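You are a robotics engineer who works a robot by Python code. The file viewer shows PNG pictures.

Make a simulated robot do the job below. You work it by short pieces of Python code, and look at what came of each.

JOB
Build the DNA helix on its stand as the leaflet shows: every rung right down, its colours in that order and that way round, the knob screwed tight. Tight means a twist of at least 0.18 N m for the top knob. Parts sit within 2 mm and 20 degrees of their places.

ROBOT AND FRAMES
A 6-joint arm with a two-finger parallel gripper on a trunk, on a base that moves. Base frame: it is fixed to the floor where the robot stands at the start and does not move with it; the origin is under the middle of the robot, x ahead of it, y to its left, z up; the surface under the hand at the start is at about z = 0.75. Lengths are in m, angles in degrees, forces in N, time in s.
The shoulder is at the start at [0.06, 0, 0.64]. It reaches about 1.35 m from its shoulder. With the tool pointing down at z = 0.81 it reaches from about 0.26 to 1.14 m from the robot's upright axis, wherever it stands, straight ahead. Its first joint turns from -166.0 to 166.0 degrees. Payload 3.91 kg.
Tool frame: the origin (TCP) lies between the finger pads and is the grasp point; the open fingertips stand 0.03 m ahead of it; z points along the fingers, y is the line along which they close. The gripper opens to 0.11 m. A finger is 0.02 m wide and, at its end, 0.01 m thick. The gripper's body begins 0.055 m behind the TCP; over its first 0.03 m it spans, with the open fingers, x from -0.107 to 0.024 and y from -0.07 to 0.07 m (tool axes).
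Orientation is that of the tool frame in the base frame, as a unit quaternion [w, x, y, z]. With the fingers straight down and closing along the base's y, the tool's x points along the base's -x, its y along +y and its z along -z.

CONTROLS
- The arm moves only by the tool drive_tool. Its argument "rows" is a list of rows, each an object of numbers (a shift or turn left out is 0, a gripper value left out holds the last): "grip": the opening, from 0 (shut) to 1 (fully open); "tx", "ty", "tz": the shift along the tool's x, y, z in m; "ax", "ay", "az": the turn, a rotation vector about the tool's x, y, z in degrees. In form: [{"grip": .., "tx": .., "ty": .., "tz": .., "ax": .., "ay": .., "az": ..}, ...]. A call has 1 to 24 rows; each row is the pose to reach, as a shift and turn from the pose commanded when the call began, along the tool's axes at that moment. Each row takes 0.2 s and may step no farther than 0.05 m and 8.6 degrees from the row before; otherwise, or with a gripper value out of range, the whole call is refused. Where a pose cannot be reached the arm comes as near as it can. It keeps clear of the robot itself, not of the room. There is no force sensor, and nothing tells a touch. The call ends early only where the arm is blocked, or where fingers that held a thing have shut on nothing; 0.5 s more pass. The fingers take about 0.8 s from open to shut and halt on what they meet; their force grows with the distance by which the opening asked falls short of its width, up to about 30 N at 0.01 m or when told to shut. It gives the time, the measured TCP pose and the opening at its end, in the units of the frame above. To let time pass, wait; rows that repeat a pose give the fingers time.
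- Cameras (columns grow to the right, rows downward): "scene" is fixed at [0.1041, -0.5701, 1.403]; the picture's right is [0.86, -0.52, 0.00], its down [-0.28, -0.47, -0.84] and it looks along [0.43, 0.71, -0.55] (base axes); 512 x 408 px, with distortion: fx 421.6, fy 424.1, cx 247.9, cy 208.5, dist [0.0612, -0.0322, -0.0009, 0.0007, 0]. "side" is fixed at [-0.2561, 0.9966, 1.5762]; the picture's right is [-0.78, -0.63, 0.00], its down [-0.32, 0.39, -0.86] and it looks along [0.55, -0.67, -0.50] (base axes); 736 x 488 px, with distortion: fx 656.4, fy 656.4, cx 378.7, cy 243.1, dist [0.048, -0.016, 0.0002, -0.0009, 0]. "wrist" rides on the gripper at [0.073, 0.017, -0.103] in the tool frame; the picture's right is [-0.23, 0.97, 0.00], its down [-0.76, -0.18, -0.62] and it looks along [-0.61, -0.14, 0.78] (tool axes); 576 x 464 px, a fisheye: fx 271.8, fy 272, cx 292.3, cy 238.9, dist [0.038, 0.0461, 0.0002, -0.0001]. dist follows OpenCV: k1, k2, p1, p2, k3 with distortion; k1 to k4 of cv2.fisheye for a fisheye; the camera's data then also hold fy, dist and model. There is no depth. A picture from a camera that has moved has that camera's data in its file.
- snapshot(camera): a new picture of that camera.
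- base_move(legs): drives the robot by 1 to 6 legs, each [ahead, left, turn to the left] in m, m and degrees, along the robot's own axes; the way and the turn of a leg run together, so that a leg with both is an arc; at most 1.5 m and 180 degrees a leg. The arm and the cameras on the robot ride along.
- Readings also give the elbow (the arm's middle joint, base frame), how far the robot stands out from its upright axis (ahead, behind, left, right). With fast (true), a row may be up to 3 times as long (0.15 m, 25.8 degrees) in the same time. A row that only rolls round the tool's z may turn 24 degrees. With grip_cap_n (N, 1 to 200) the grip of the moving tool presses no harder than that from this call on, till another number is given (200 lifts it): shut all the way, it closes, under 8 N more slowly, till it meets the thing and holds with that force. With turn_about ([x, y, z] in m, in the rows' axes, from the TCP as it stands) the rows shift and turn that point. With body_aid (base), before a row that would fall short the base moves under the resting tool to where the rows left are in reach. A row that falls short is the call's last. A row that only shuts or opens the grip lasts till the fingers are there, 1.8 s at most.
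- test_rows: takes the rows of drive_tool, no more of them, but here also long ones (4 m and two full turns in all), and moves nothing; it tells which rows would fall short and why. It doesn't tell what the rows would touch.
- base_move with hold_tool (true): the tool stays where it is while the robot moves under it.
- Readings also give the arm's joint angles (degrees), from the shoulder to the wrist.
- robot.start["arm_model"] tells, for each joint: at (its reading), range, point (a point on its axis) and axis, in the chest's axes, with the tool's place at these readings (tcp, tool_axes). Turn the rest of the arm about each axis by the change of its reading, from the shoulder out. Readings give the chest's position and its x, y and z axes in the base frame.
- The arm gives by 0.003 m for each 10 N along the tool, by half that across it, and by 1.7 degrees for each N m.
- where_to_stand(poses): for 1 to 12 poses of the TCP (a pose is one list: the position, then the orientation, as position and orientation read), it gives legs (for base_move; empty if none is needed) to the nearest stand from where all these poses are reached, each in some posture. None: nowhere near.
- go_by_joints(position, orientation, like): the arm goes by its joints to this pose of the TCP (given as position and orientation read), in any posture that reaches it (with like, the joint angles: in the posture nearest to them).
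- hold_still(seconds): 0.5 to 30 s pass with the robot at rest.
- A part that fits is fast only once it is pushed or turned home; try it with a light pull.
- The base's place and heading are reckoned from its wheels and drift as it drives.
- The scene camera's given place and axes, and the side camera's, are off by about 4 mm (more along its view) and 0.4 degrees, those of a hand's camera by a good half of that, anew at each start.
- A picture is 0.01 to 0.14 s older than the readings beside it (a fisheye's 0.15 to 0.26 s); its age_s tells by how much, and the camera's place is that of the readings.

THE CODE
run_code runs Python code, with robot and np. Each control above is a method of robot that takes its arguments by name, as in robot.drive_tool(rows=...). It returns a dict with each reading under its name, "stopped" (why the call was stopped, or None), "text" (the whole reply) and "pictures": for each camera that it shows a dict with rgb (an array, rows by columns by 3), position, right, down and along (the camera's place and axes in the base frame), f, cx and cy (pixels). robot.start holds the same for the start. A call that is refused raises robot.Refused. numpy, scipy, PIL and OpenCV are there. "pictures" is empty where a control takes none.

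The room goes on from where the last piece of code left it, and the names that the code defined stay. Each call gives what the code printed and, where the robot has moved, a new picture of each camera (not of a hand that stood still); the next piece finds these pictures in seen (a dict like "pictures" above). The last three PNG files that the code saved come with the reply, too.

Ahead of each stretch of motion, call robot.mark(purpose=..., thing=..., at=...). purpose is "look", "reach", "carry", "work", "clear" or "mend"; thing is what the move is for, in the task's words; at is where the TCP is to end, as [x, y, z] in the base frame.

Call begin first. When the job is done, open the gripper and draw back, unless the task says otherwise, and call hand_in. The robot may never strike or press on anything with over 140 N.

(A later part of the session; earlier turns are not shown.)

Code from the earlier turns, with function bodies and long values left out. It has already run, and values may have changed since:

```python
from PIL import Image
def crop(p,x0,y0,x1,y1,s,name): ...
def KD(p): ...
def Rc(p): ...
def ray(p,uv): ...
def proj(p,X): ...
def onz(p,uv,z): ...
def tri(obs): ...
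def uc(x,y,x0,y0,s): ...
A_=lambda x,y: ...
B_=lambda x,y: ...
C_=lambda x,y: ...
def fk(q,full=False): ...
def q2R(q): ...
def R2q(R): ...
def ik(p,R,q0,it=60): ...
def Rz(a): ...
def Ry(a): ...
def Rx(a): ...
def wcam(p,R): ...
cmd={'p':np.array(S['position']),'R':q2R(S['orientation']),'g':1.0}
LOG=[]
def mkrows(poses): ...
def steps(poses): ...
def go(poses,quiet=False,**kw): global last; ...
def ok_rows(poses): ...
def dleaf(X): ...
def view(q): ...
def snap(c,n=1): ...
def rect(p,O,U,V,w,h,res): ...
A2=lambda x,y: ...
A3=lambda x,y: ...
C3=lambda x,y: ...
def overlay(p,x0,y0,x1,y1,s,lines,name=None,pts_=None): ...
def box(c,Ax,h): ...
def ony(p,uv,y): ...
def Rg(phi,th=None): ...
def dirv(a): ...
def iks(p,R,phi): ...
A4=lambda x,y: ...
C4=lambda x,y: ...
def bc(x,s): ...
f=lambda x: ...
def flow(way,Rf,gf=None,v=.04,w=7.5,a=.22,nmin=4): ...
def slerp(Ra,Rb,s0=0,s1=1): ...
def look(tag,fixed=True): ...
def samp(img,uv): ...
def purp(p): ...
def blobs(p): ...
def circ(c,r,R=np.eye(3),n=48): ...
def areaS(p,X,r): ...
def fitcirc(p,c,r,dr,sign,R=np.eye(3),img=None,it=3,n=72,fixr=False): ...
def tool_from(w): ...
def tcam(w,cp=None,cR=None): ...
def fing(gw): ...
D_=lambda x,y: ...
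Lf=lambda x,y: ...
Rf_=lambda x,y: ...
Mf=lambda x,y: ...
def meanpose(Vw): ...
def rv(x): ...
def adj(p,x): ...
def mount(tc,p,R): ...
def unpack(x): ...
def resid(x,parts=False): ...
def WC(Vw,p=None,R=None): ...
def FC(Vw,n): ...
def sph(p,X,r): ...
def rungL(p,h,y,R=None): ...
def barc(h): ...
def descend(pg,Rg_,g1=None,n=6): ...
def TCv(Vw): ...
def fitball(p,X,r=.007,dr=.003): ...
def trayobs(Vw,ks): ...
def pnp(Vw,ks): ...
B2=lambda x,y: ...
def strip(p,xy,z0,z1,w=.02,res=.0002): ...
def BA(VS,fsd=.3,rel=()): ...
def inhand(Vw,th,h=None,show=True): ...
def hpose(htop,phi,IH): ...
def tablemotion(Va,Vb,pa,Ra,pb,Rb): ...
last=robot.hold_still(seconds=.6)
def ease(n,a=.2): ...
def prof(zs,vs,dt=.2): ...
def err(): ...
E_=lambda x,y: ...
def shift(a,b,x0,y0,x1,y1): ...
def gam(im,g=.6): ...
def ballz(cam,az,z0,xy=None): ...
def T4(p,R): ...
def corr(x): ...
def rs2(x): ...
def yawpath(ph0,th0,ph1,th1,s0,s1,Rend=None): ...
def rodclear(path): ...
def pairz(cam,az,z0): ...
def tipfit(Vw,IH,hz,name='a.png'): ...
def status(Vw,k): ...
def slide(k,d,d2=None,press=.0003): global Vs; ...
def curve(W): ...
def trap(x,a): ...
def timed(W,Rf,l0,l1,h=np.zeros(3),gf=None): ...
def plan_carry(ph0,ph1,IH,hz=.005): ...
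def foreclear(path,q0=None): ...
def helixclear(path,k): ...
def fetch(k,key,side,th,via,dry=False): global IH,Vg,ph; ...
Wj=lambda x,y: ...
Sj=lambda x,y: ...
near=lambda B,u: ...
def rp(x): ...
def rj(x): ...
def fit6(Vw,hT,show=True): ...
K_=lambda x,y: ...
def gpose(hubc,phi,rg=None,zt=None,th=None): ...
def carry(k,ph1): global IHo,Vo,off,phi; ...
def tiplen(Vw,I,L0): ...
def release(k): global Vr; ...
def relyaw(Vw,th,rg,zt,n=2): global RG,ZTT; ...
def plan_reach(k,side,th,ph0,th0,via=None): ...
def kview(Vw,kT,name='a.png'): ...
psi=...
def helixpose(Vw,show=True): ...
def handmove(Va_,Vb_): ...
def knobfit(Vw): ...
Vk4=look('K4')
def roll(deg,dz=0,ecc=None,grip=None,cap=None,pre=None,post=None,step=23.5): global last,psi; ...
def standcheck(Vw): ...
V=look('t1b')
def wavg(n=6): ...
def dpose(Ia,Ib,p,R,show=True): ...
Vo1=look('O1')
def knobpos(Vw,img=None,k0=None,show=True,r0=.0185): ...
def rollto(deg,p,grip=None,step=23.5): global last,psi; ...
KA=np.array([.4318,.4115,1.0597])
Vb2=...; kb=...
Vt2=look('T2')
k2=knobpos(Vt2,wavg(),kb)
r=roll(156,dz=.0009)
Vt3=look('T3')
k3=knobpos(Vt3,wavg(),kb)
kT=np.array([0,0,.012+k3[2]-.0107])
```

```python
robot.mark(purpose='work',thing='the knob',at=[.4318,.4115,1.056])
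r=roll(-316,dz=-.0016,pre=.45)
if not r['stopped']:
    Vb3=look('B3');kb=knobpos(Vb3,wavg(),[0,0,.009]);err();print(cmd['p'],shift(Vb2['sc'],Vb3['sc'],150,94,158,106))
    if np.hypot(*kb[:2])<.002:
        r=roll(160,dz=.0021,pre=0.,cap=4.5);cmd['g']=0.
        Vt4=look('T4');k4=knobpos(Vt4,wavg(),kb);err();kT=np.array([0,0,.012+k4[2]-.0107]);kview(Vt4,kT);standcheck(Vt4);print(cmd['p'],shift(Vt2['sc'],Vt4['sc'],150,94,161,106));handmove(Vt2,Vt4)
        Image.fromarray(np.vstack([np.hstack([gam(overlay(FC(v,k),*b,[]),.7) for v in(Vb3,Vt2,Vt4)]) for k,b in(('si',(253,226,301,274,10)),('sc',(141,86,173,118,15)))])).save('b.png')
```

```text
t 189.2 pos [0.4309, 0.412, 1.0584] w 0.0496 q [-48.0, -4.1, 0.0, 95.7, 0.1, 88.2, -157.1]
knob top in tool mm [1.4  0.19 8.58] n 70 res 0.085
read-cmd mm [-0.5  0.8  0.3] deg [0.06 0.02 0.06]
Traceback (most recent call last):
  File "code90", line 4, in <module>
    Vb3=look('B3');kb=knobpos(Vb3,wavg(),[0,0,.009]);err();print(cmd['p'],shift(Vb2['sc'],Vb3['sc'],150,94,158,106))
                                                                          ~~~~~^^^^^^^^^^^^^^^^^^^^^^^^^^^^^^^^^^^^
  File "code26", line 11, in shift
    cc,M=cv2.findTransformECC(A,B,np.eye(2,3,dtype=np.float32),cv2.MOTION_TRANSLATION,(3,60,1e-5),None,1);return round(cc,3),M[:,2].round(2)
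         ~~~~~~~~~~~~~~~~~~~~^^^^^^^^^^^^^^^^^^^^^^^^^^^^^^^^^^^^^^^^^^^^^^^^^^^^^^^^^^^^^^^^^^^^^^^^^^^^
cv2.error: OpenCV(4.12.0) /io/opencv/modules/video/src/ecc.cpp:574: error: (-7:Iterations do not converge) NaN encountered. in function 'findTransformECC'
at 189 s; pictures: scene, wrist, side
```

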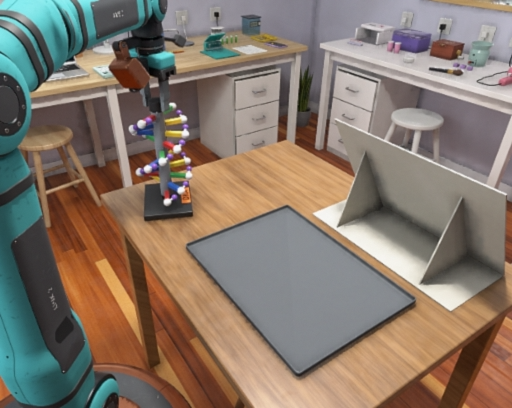

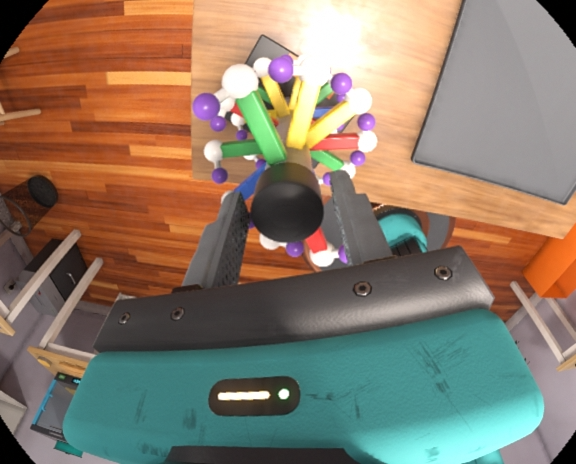

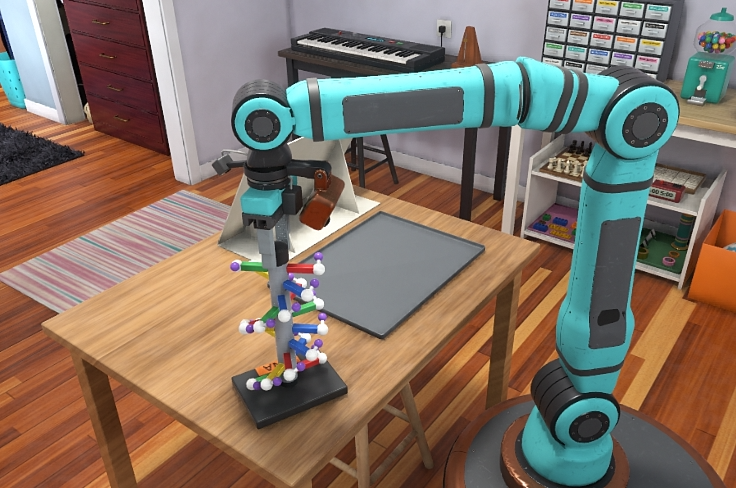

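```python
for v in(Vb3,):v['si']['rgb']=snap('side',6)['rgb'];v['sc']['rgb']=snap('scene',6)['rgb']
dpose(Vb2['w']['rgb'],Vb3['w']['rgb'],Vb2['cp'],Vb2['cR'])
for a,b in((Vk4,Vb2),(Vb2,Vb3),(Vk4,Vb3)):
    try:print(shift(a['si'],b['si'],278,236,291,247))
    except Exception as e:print('x')
Image.fromarray(np.vstack([np.hstack([gam(overlay(FC(v,k),*b,[]),.7) for v in(Vk4,Vb2,Vb3)]) for k,b in(('si',(253,226,301,274,10)),('sc',(141,86,173,118,15)))]+[np.hstack([gam(overlay(TCv(v),228,130,348,250,4,[]),.8) for v in(Vk4,Vb2,Vb3)])])).save('b.png')
for v in(Vk4,Vb2,Vb3):print(v['si']['rgb'][236:270,279:282].astype(float).mean((1,2)).round().astype(int))
```

```text
hand moved mm [ 1.53 -0.89 -5.5 ] deg [-0.065  0.151 -0.683] n 364 80 res px 0.849
(0.936, array([2.15, 2.27], dtype=float32))
(0.973, array([-0.53,  0.84], dtype=float32))
(0.906, array([2.36, 2.77], dtype=float32))
[102  87  87  88  53  37  35  35  35  35  36  36  42  43  45  44  41  41  41  41  41  41  42  42  42  42  41  40  51  61 111 145 141 142]
[103 101  89  87  78  50  43  41  39  39  39  38  40  43  43  47  41  40  40  40  40  41  39  39  39  39  38  38  35  50 128 142 136 136]
[101  92  91  86 102  69  45  41  40  38  39  38  38  42  46  47  46  40  40  40  40  41  40  40  39  39  40  39  35  45 125 139 133 135]
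at 189 s; pictures: b.png
```

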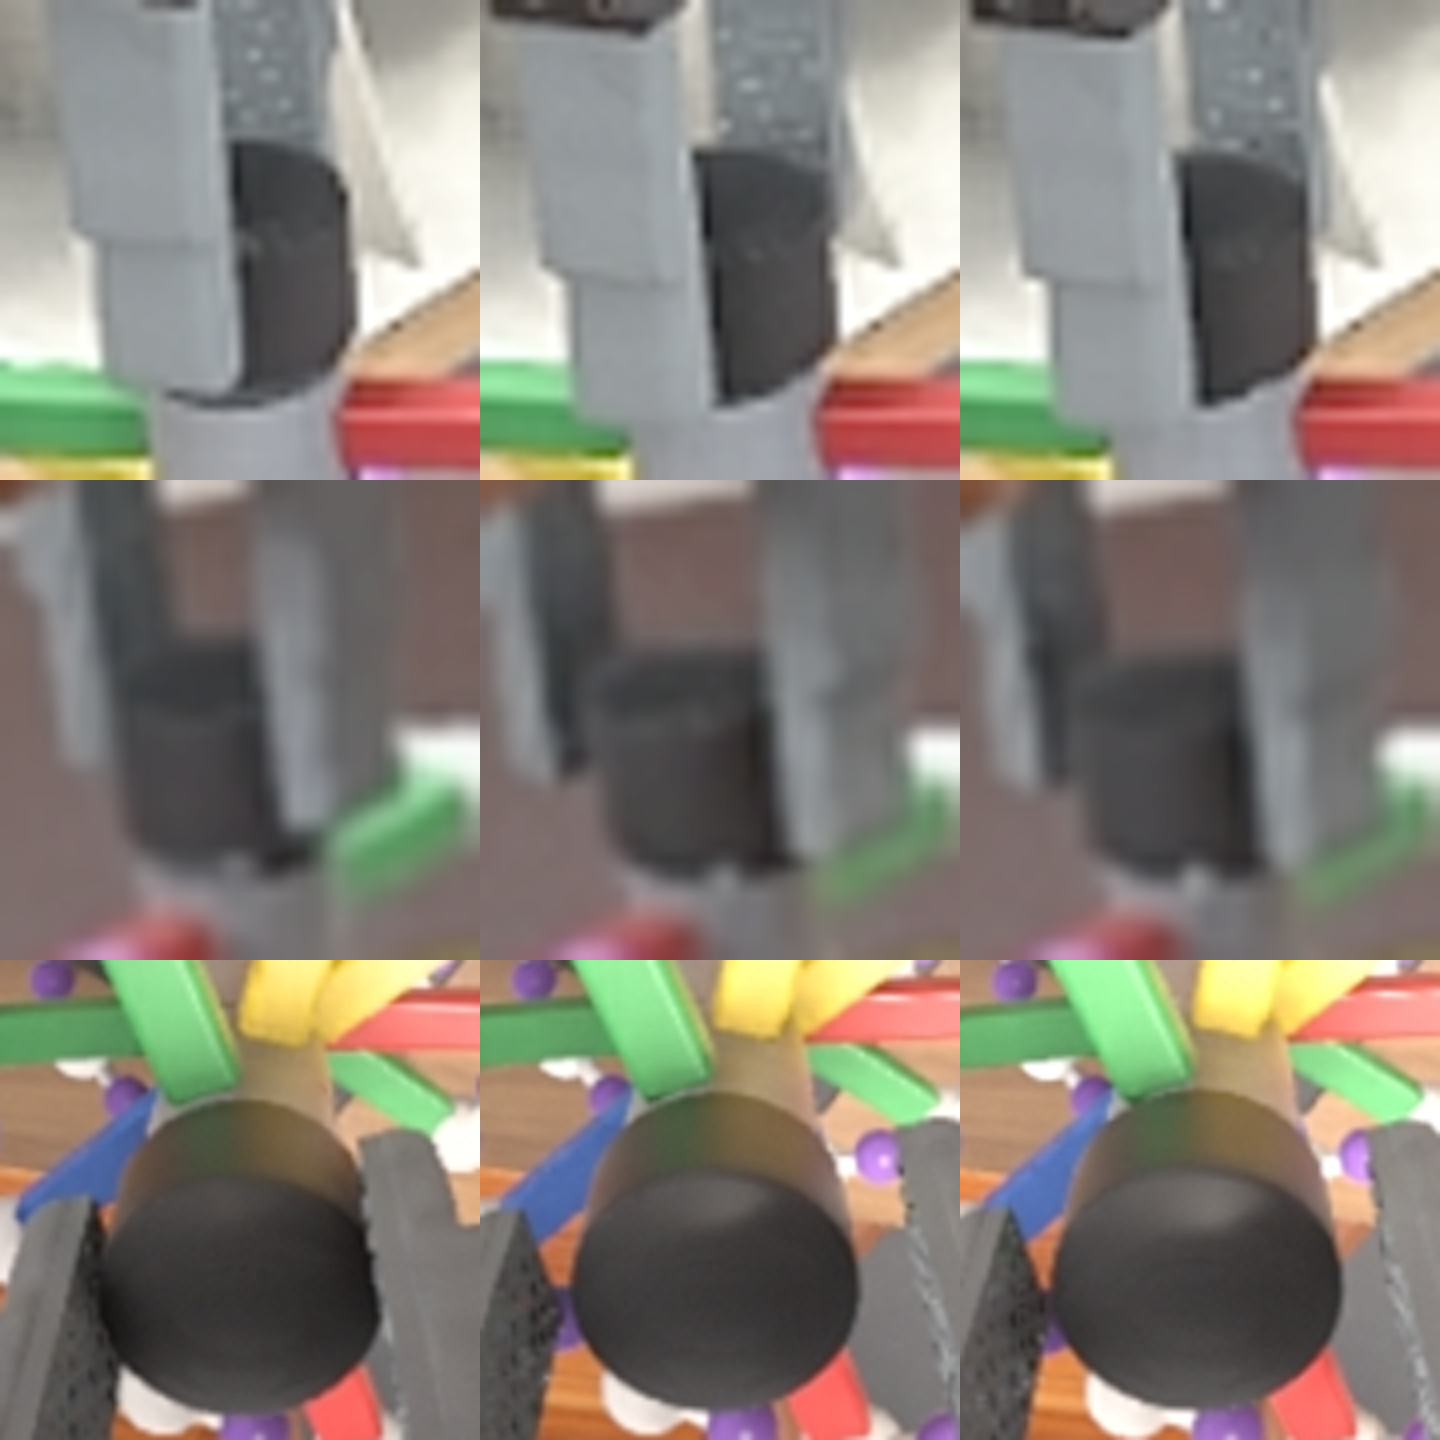

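```python
r=roll(160,dz=.0021,pre=0.,cap=4.5);cmd['g']=0.
Vt4=look('T4');k4=knobpos(Vt4,wavg(),kb);err();kT=np.array([0,0,.012+k4[2]-.0107]);kview(Vt4,kT);standcheck(Vt4);print(cmd['p'])
def tsh(*a):
    try:return shift(*a)
    except Exception:return None
print(tsh(Vt2['sc'],Vt4['sc'],148,94,163,106),tsh(Vt2['si'],Vt4['si'],235,75,290,135))
Image.fromarray(np.vstack([np.hstack([gam(overlay(FC(v,k),*b,[]),.7) for v in(Vb3,Vt2,Vt4)]) for k,b in(('si',(253,226,301,274,10)),('sc',(141,86,173,118,15)))]+[np.hstack([gam(overlay(TCv(v),228,130,348,250,4,[]),.8) for v in(Vb3,Vt2,Vt4)])])).save('b.png')
```

```text
t 192.7 pos [0.4315, 0.4122, 1.0566] w 0.0373 q [-48.0, -4.1, 0.0, 95.9, 0.1, 88.1, 3.2]
knob top in tool mm [0.37 0.07 8.81] n 71 res 0.068
read-cmd mm [-0.  -0.1  0.7] deg [ 0.16  0.05 -0.14]
knob top by readings [0.4317 0.4114 1.0467]
rung10 (array([214.3587,   1.0208,   0.0003]), array([ 0.1, -0. , -0.1,  0. ])) rung6 (array([66.4542,  0.9256,  0.0022]), array([ 0.6, -1. , -0.7,  1. ])) foot (0.991, array([-0.02, -0.03], dtype=float32))
[0.4318 0.4115 1.0561]
(0.966, array([-0.12,  0.43], dtype=float32)) (0.982, array([-0.1 ,  1.63], dtype=float32))
at 193 s; pictures: scene, wrist, side, a.png, b.png
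```

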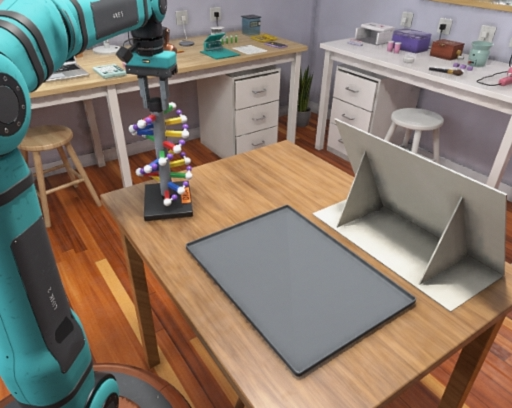

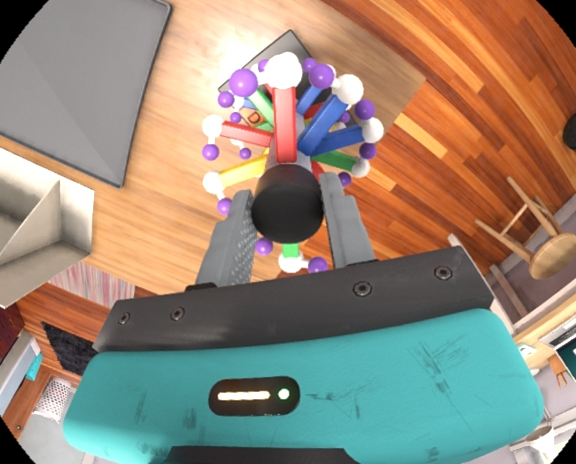

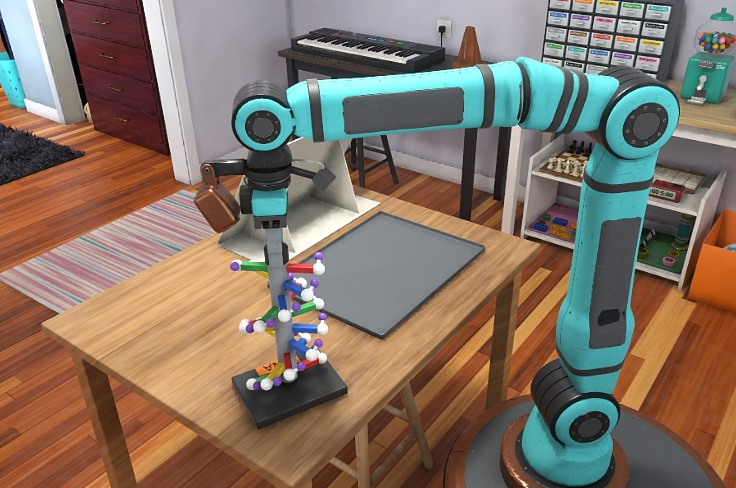

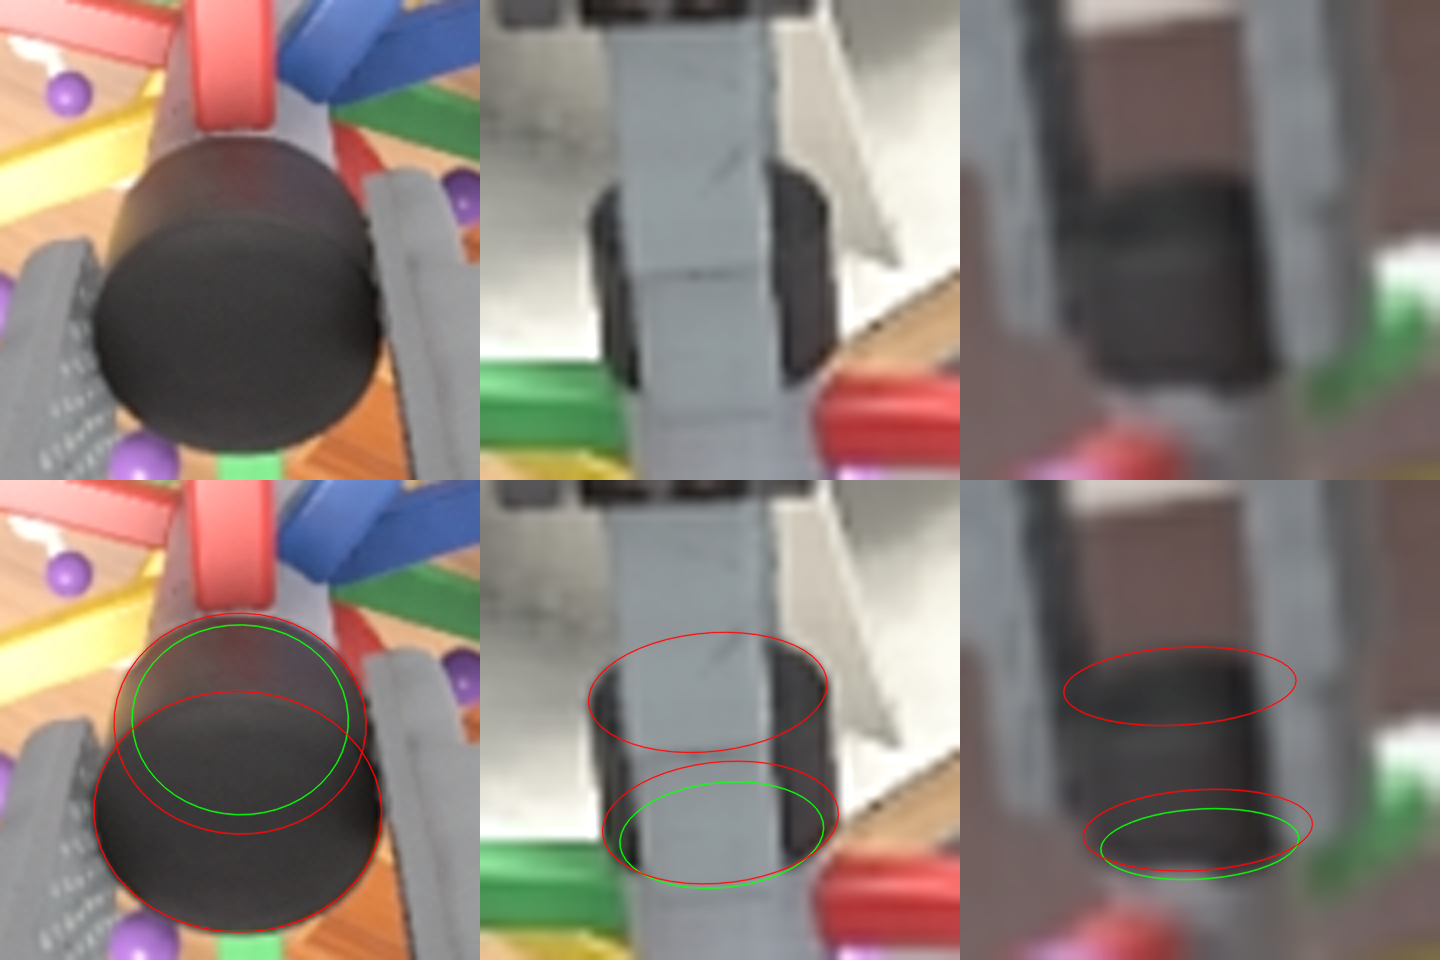

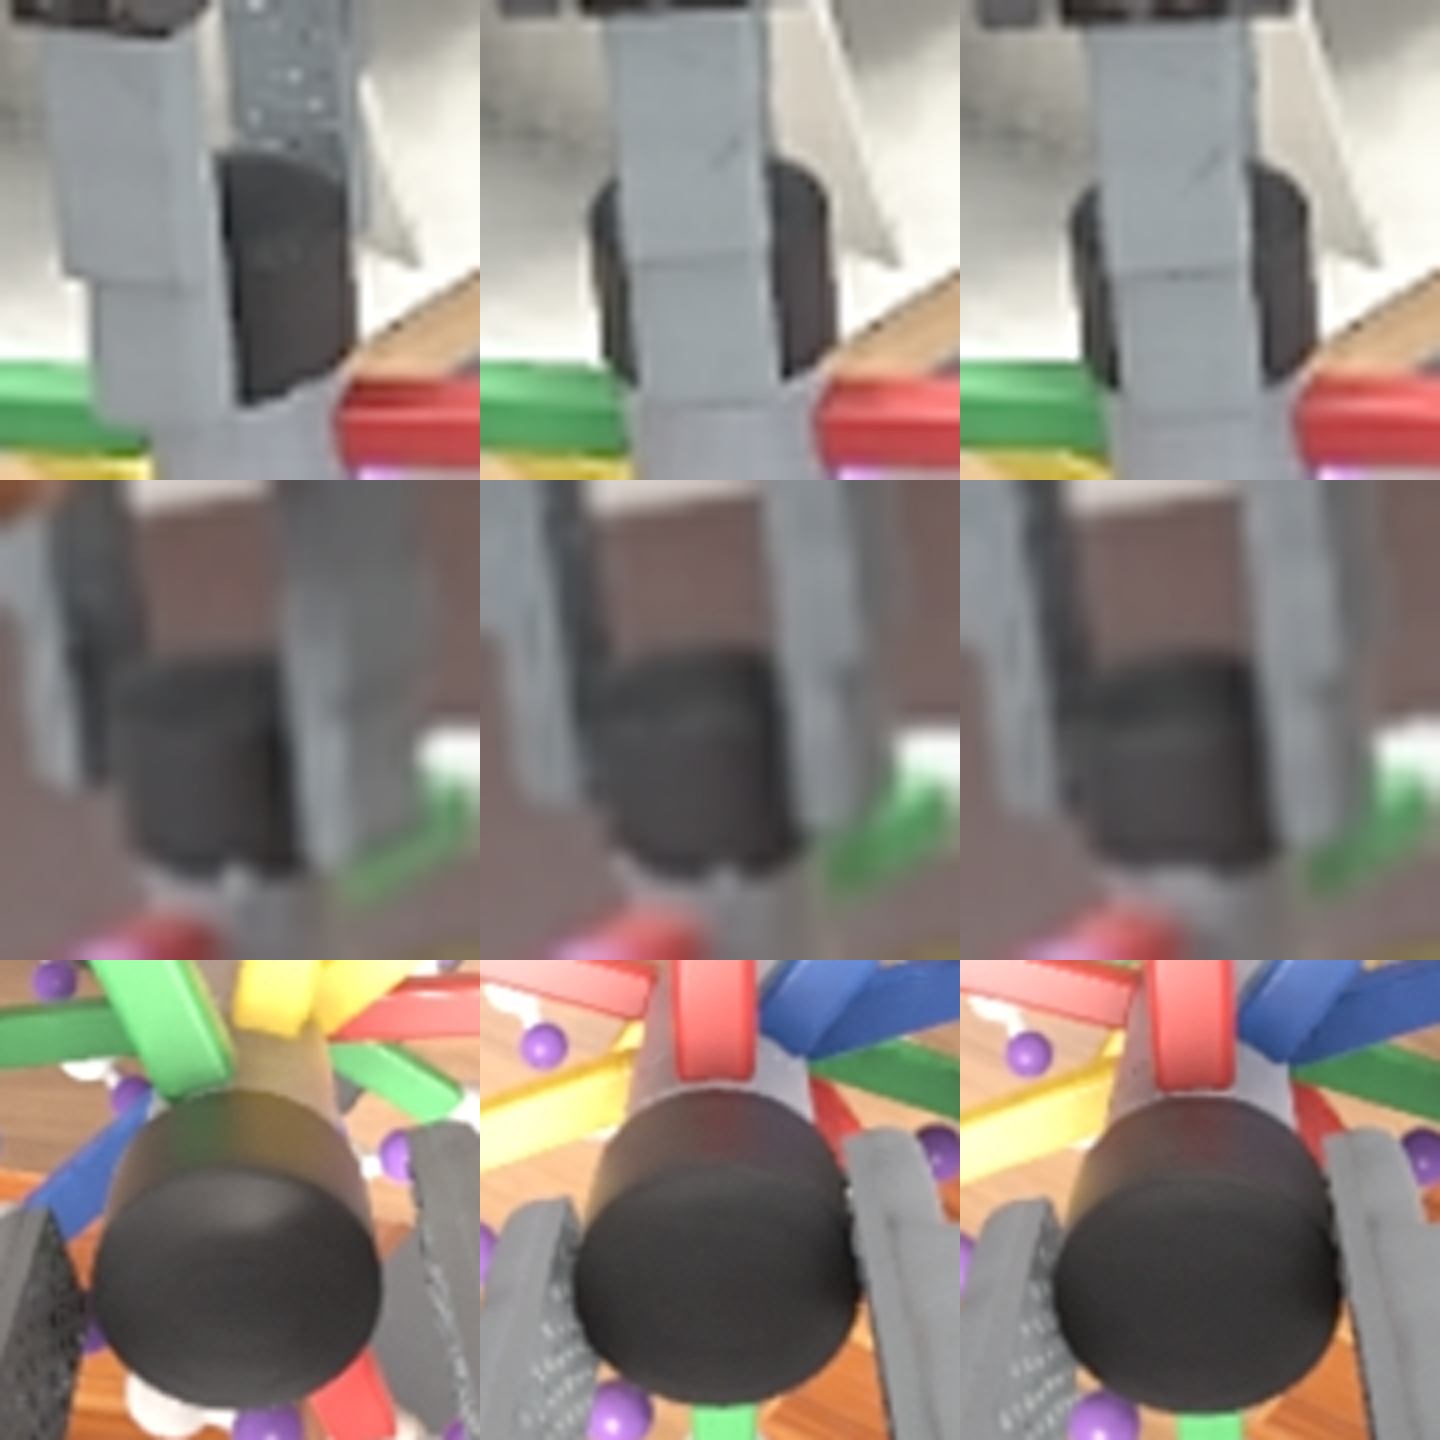

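```python
Image.fromarray(np.hstack([gam(overlay(FC(v,'si'),225,235,350,435,5,[]),.8) for v in(Vt2,Vt4)])).save('a.png')
Image.fromarray(np.hstack([gam(overlay(FC(v,'sc'),125,90,205,225,8,[]),.8) for v in(Vt2,Vt4)])).save('b.png')
Image.fromarray(np.hstack([gam(overlay(TCv(v),195,30,390,280,4,[]),.9) for v in(Vt2,Vt4)])).save('c.png')
for nm,b in(('r10 left',(228,256,258,276)),('r10 right',(296,250,330,278)),('mid',(236,300,332,340)),('low',(244,345,330,392)),('foot',(228,392,355,435)),('leaflet',(310,190,385,235)),('tray',(380,210,490,330))):
    print(nm,tsh(Vt2['si'],Vt4['si'],*b),tsh(Vb3['si'],Vt4['si'],*b),tsh(Vb2['si'],Vb3['si'],*b))
```

```text
r10 left (0.961, array([-0.02, -0.25], dtype=float32)) (0.951, array([-0.03, -0.19], dtype=float32)) (1.0, array([-0.02, -0.  ], dtype=float32))
r10 right (0.984, array([ 0.03, -0.15], dtype=float32)) (0.978, array([ 0.02, -0.19], dtype=float32)) (0.999, array([-0.02,  0.  ], dtype=float32))
mid (0.985, array([-0.03, -0.22], dtype=float32)) (0.984, array([-0.06, -0.22], dtype=float32)) (1.0, array([ 0.01, -0.01], dtype=float32))
low (0.998, array([-0.01, -0.08], dtype=float32)) (0.998, array([-0.03, -0.07], dtype=float32)) (1.0, array([ 0.01, -0.01], dtype=float32))
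foot (1.0, array([-0.02,  0.01], dtype=float32)) (0.973, array([-0.2 ,  0.13], dtype=float32)) (1.0, array([-0.01, -0.  ], dtype=float32))
leaflet (1.0, array([-0., -0.], dtype=float32)) (0.781, array([-0.47, -0.28], dtype=float32)) (0.983, array([-0.16,  0.31], dtype=float32))
tray (1.0, array([ 0., -0.], dtype=float32)) (1.0, array([-0., -0.], dtype=float32)) (0.999, array([0., 0.], dtype=float32))
at 193 s; pictures: a.png, b.png, c.png
```

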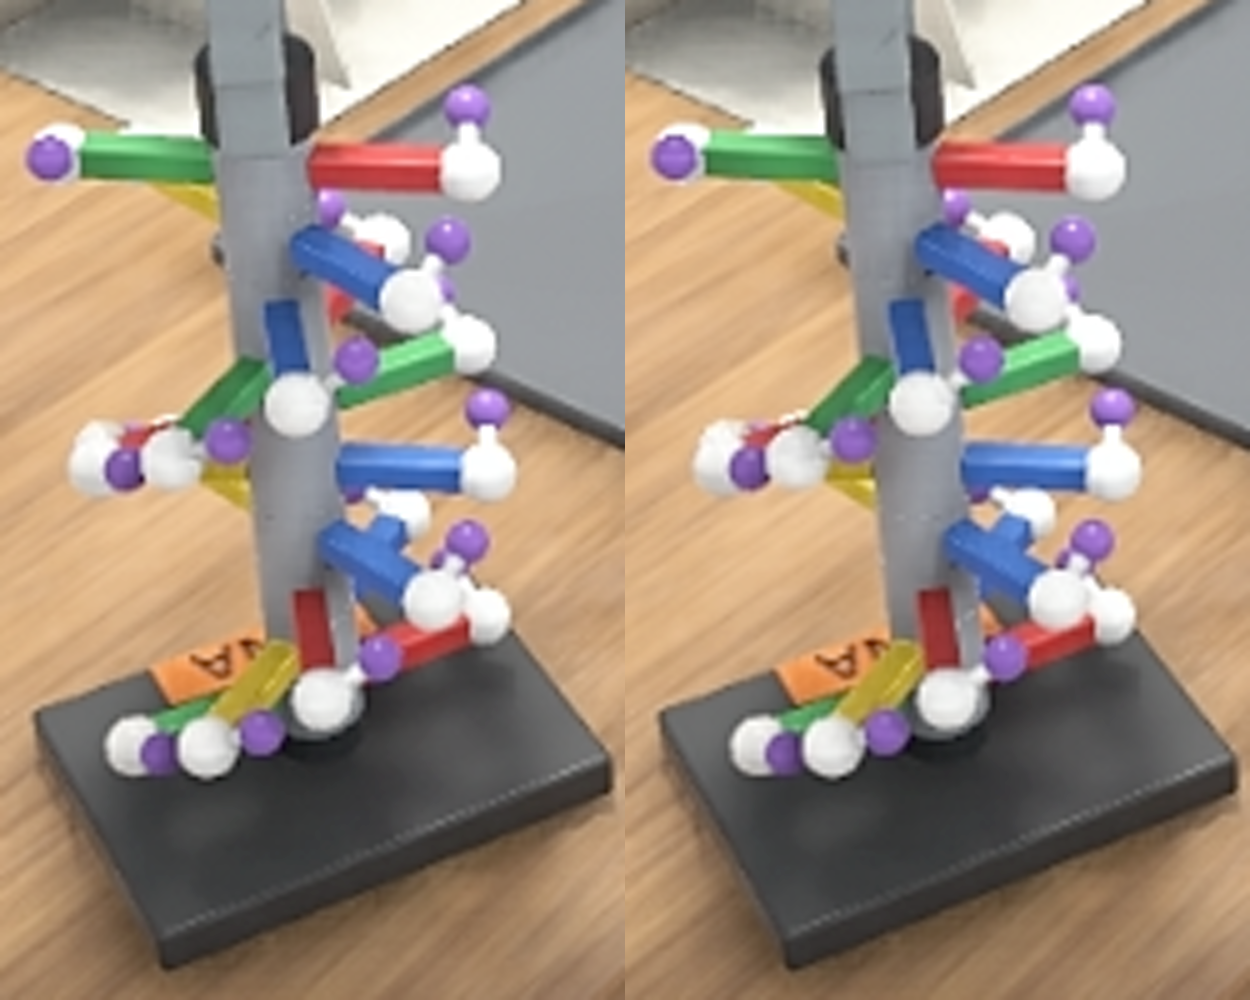

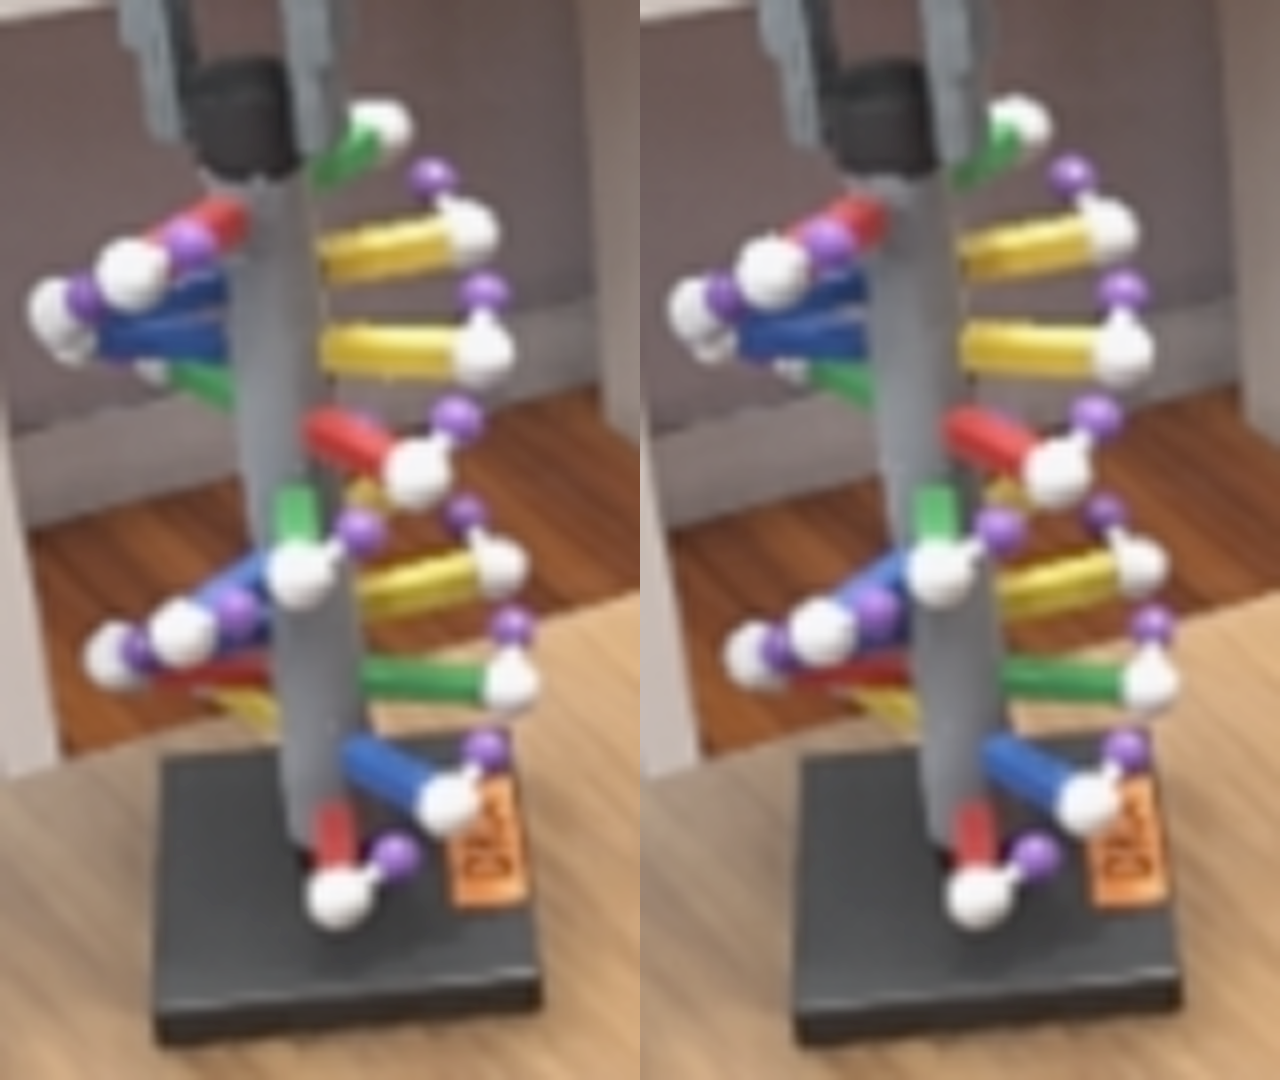

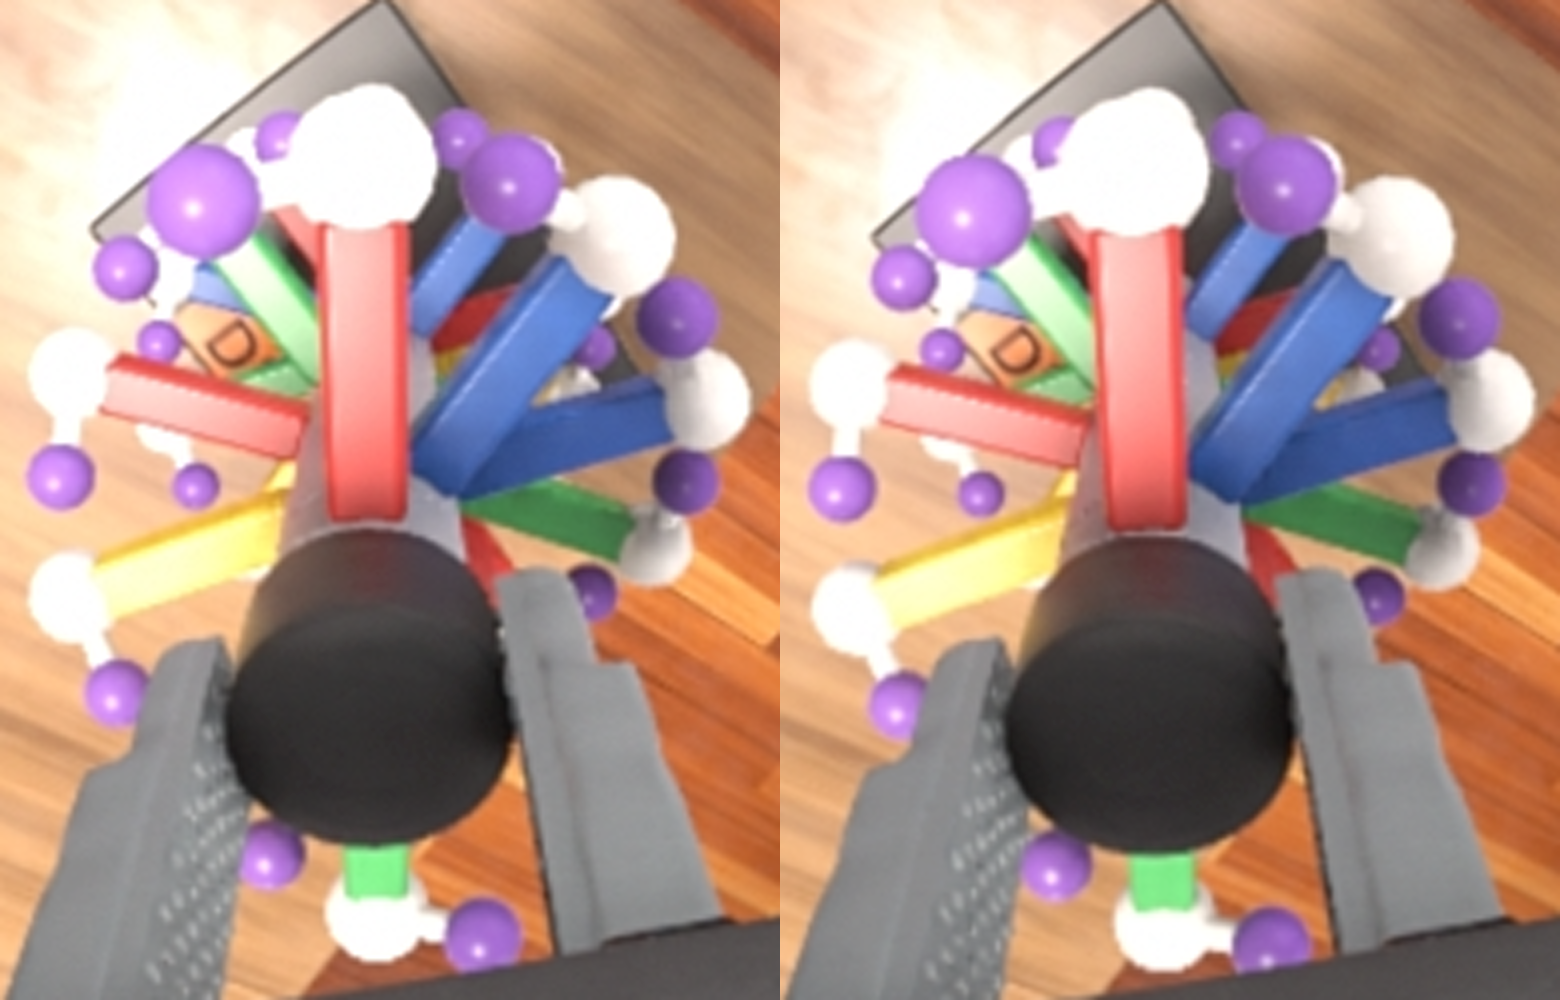

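```python
robot.mark(purpose='work',thing='the knob',at=[.4318,.4115,1.055])
r=roll(20,dz=.0010,pre=0.,cap=10,step=7)
r=robot.hold_still(seconds=.5);last=r
Vt5=look('T5');I5=wavg();k5=knobpos(Vt5,I5,kb);print('perp',[round(1e3*(.83*k[0]+.55*k[2]),2) for k in(kb,k4,k5)]);err();kT=np.array([0,0,.012+k5[2]-.0107]);kview(Vt5,kT);standcheck(Vt5);print(cmd['p'],last['joint angles'],last['gripper_width']);helixpose(Vt5)
for nm,b in(('hand',(235,75,290,135)),('r10 left',(228,256,258,276)),('r10 right',(296,250,330,278)),('mid',(236,300,332,340)),('low',(244,345,330,392)),('foot',(228,392,355,435))):
    print(nm,tsh(Vt4['si'],Vt5['si'],*b))
```

```text
t 194.1 pos [0.4314, 0.4122, 1.0564] w 0.0372 q [-48.0, -4.2, 0.0, 96.0, 0.1, 87.9, 23.1]
knob top in tool mm [0.19 0.14 8.67] n 68 res 0.073
perp [np.float64(5.88), np.float64(5.15), np.float64(4.92)]
read-cmd mm [-0.6  0.4  1.7] deg [ 0.23  0.04 -0.1 ]
knob top by readings [0.4312 0.4119 1.0468]
rung10 (array([214.2226,   1.0209,   0.0004]), array([ 0.2, -0. , -0.1,  0. ])) rung6 (array([66.452 ,  0.9256,  0.0021]), array([ 0.6, -1. , -0.7,  1. ])) foot (0.986, array([-0.06, -0.02], dtype=float32))
[0.4318 0.4115 1.0551] [-48.0, -4.2, 0.0, 96.0, 0.1, 87.9, 23.1] 0.0372
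from helix: n 5 tool-cmd [-0.54  0.98 -0.33  0.11  0.1   0.26]
hand (0.975, array([0.44, 0.01], dtype=float32))
r10 left (0.836, array([ 0.01, -0.33], dtype=float32))
r10 right (0.993, array([ 0.02, -0.  ], dtype=float32))
mid (0.994, array([-0.  , -0.02], dtype=float32))
low (0.999, array([0.02, 0.01], dtype=float32))
foot (0.984, array([-0.34,  0.08], dtype=float32))
at 195 s; pictures: scene, wrist, side, a.png
```

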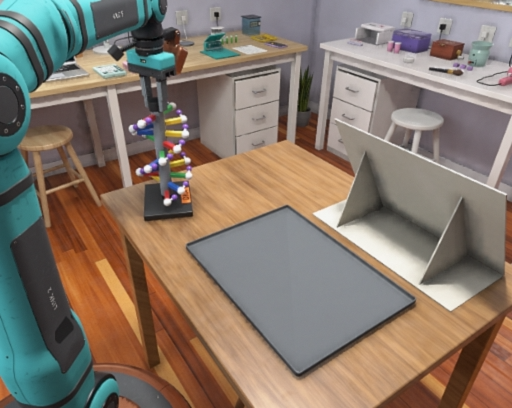

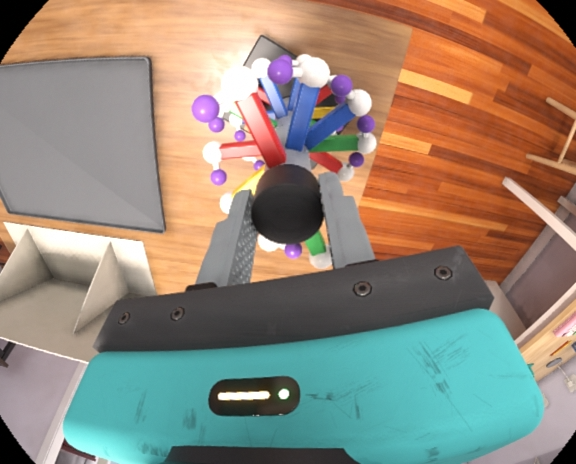

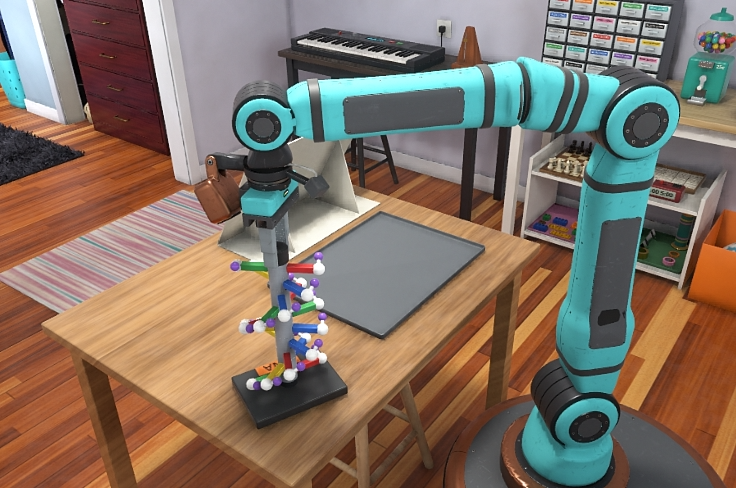

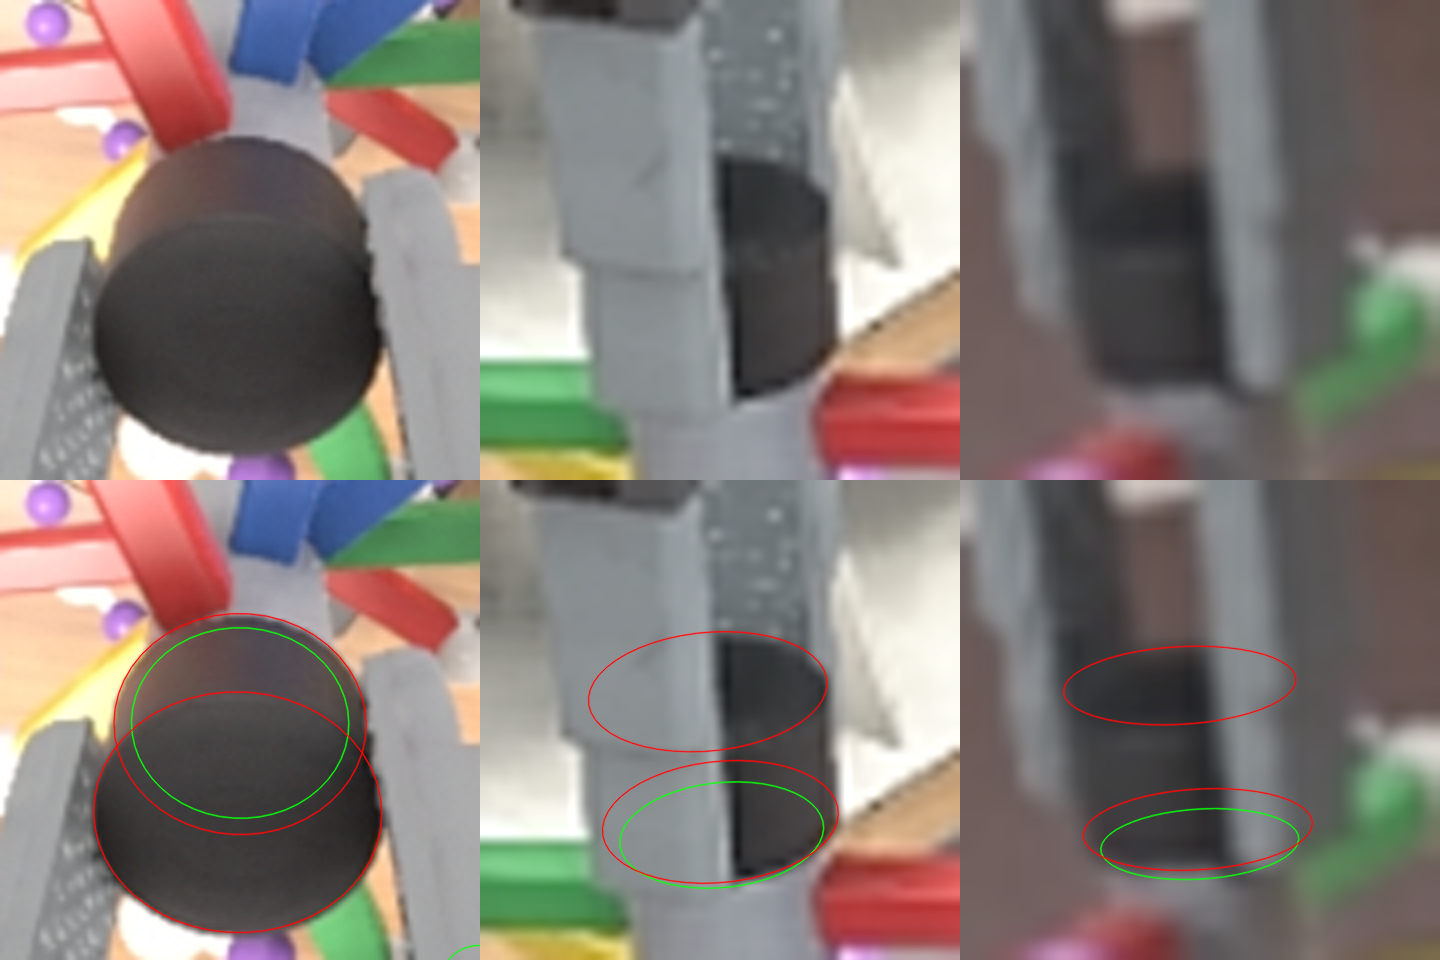

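```python
def tight(deg,dz,Vprev,tag,cap=None,step=10):
    global last,kT
    r=roll(deg,dz=dz,step=step,**(dict(pre=0.,cap=cap) if cap else {}))
    last=robot.hold_still(seconds=.5)
    W=look(tag);W['w']['rgb']=wavg();k=knobpos(W,None,kb);W['k']=k;print('perp',round(1e3*(.83*k[0]+.55*k[2]),2));err();kT=np.array([0,0,.012+k[2]-.0107]);kview(W,kT);standcheck(W);print(cmd['p'],last['joint angles'],last['gripper_width']);helixpose(W)
    for nm,b in(('hand',(235,80,290,135)),('forearm',(320,75,400,130)),('r10 right',(296,250,330,278)),('mid',(236,300,332,340)),('low',(244,345,330,392))):
        print(nm,tsh(Vprev['si'],W['si'],*b))
    return W
Vt6=tight(30,.0002,Vt5,'T6')
```

```text
t 195.8 pos [0.4313, 0.4123, 1.0563] w 0.0372 q [-48.0, -4.2, 0.0, 96.0, 0.1, 87.7, 53.0]
knob top in tool mm [0.36 0.12 8.3 ] n 67 res 0.1
perp 4.87
read-cmd mm [-0.7  0.4  1.5] deg [ 0.3  -0.15  0.  ]
knob top by readings [0.4312 0.412  1.0468]
rung10 (array([214.1399,   1.021 ,   0.0005]), array([ 0.1, -0. , -0.1,  0. ])) rung6 (array([66.4178,  0.9257,  0.0022]), array([ 0.6, -1. , -0.7,  1. ])) foot (0.984, array([-0.08,  0.04], dtype=float32))
[0.4318 0.4115 1.0549] [-48.0, -4.2, 0.0, 96.0, 0.1, 87.7, 53.0] 0.0372
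from helix: n 5 tool-cmd [-0.81  0.81  0.04  0.23 -0.1  -0.31]
hand (0.972, array([0.38, 0.14], dtype=float32))
forearm (0.99, array([0.44, 0.08], dtype=float32))
r10 right (0.981, array([ 0.09, -0.  ], dtype=float32))
mid (0.994, array([0.01, 0.01], dtype=float32))
low (0.995, array([0.  , 0.05], dtype=float32))
at 196 s; pictures: scene, wrist, side, a.png
```

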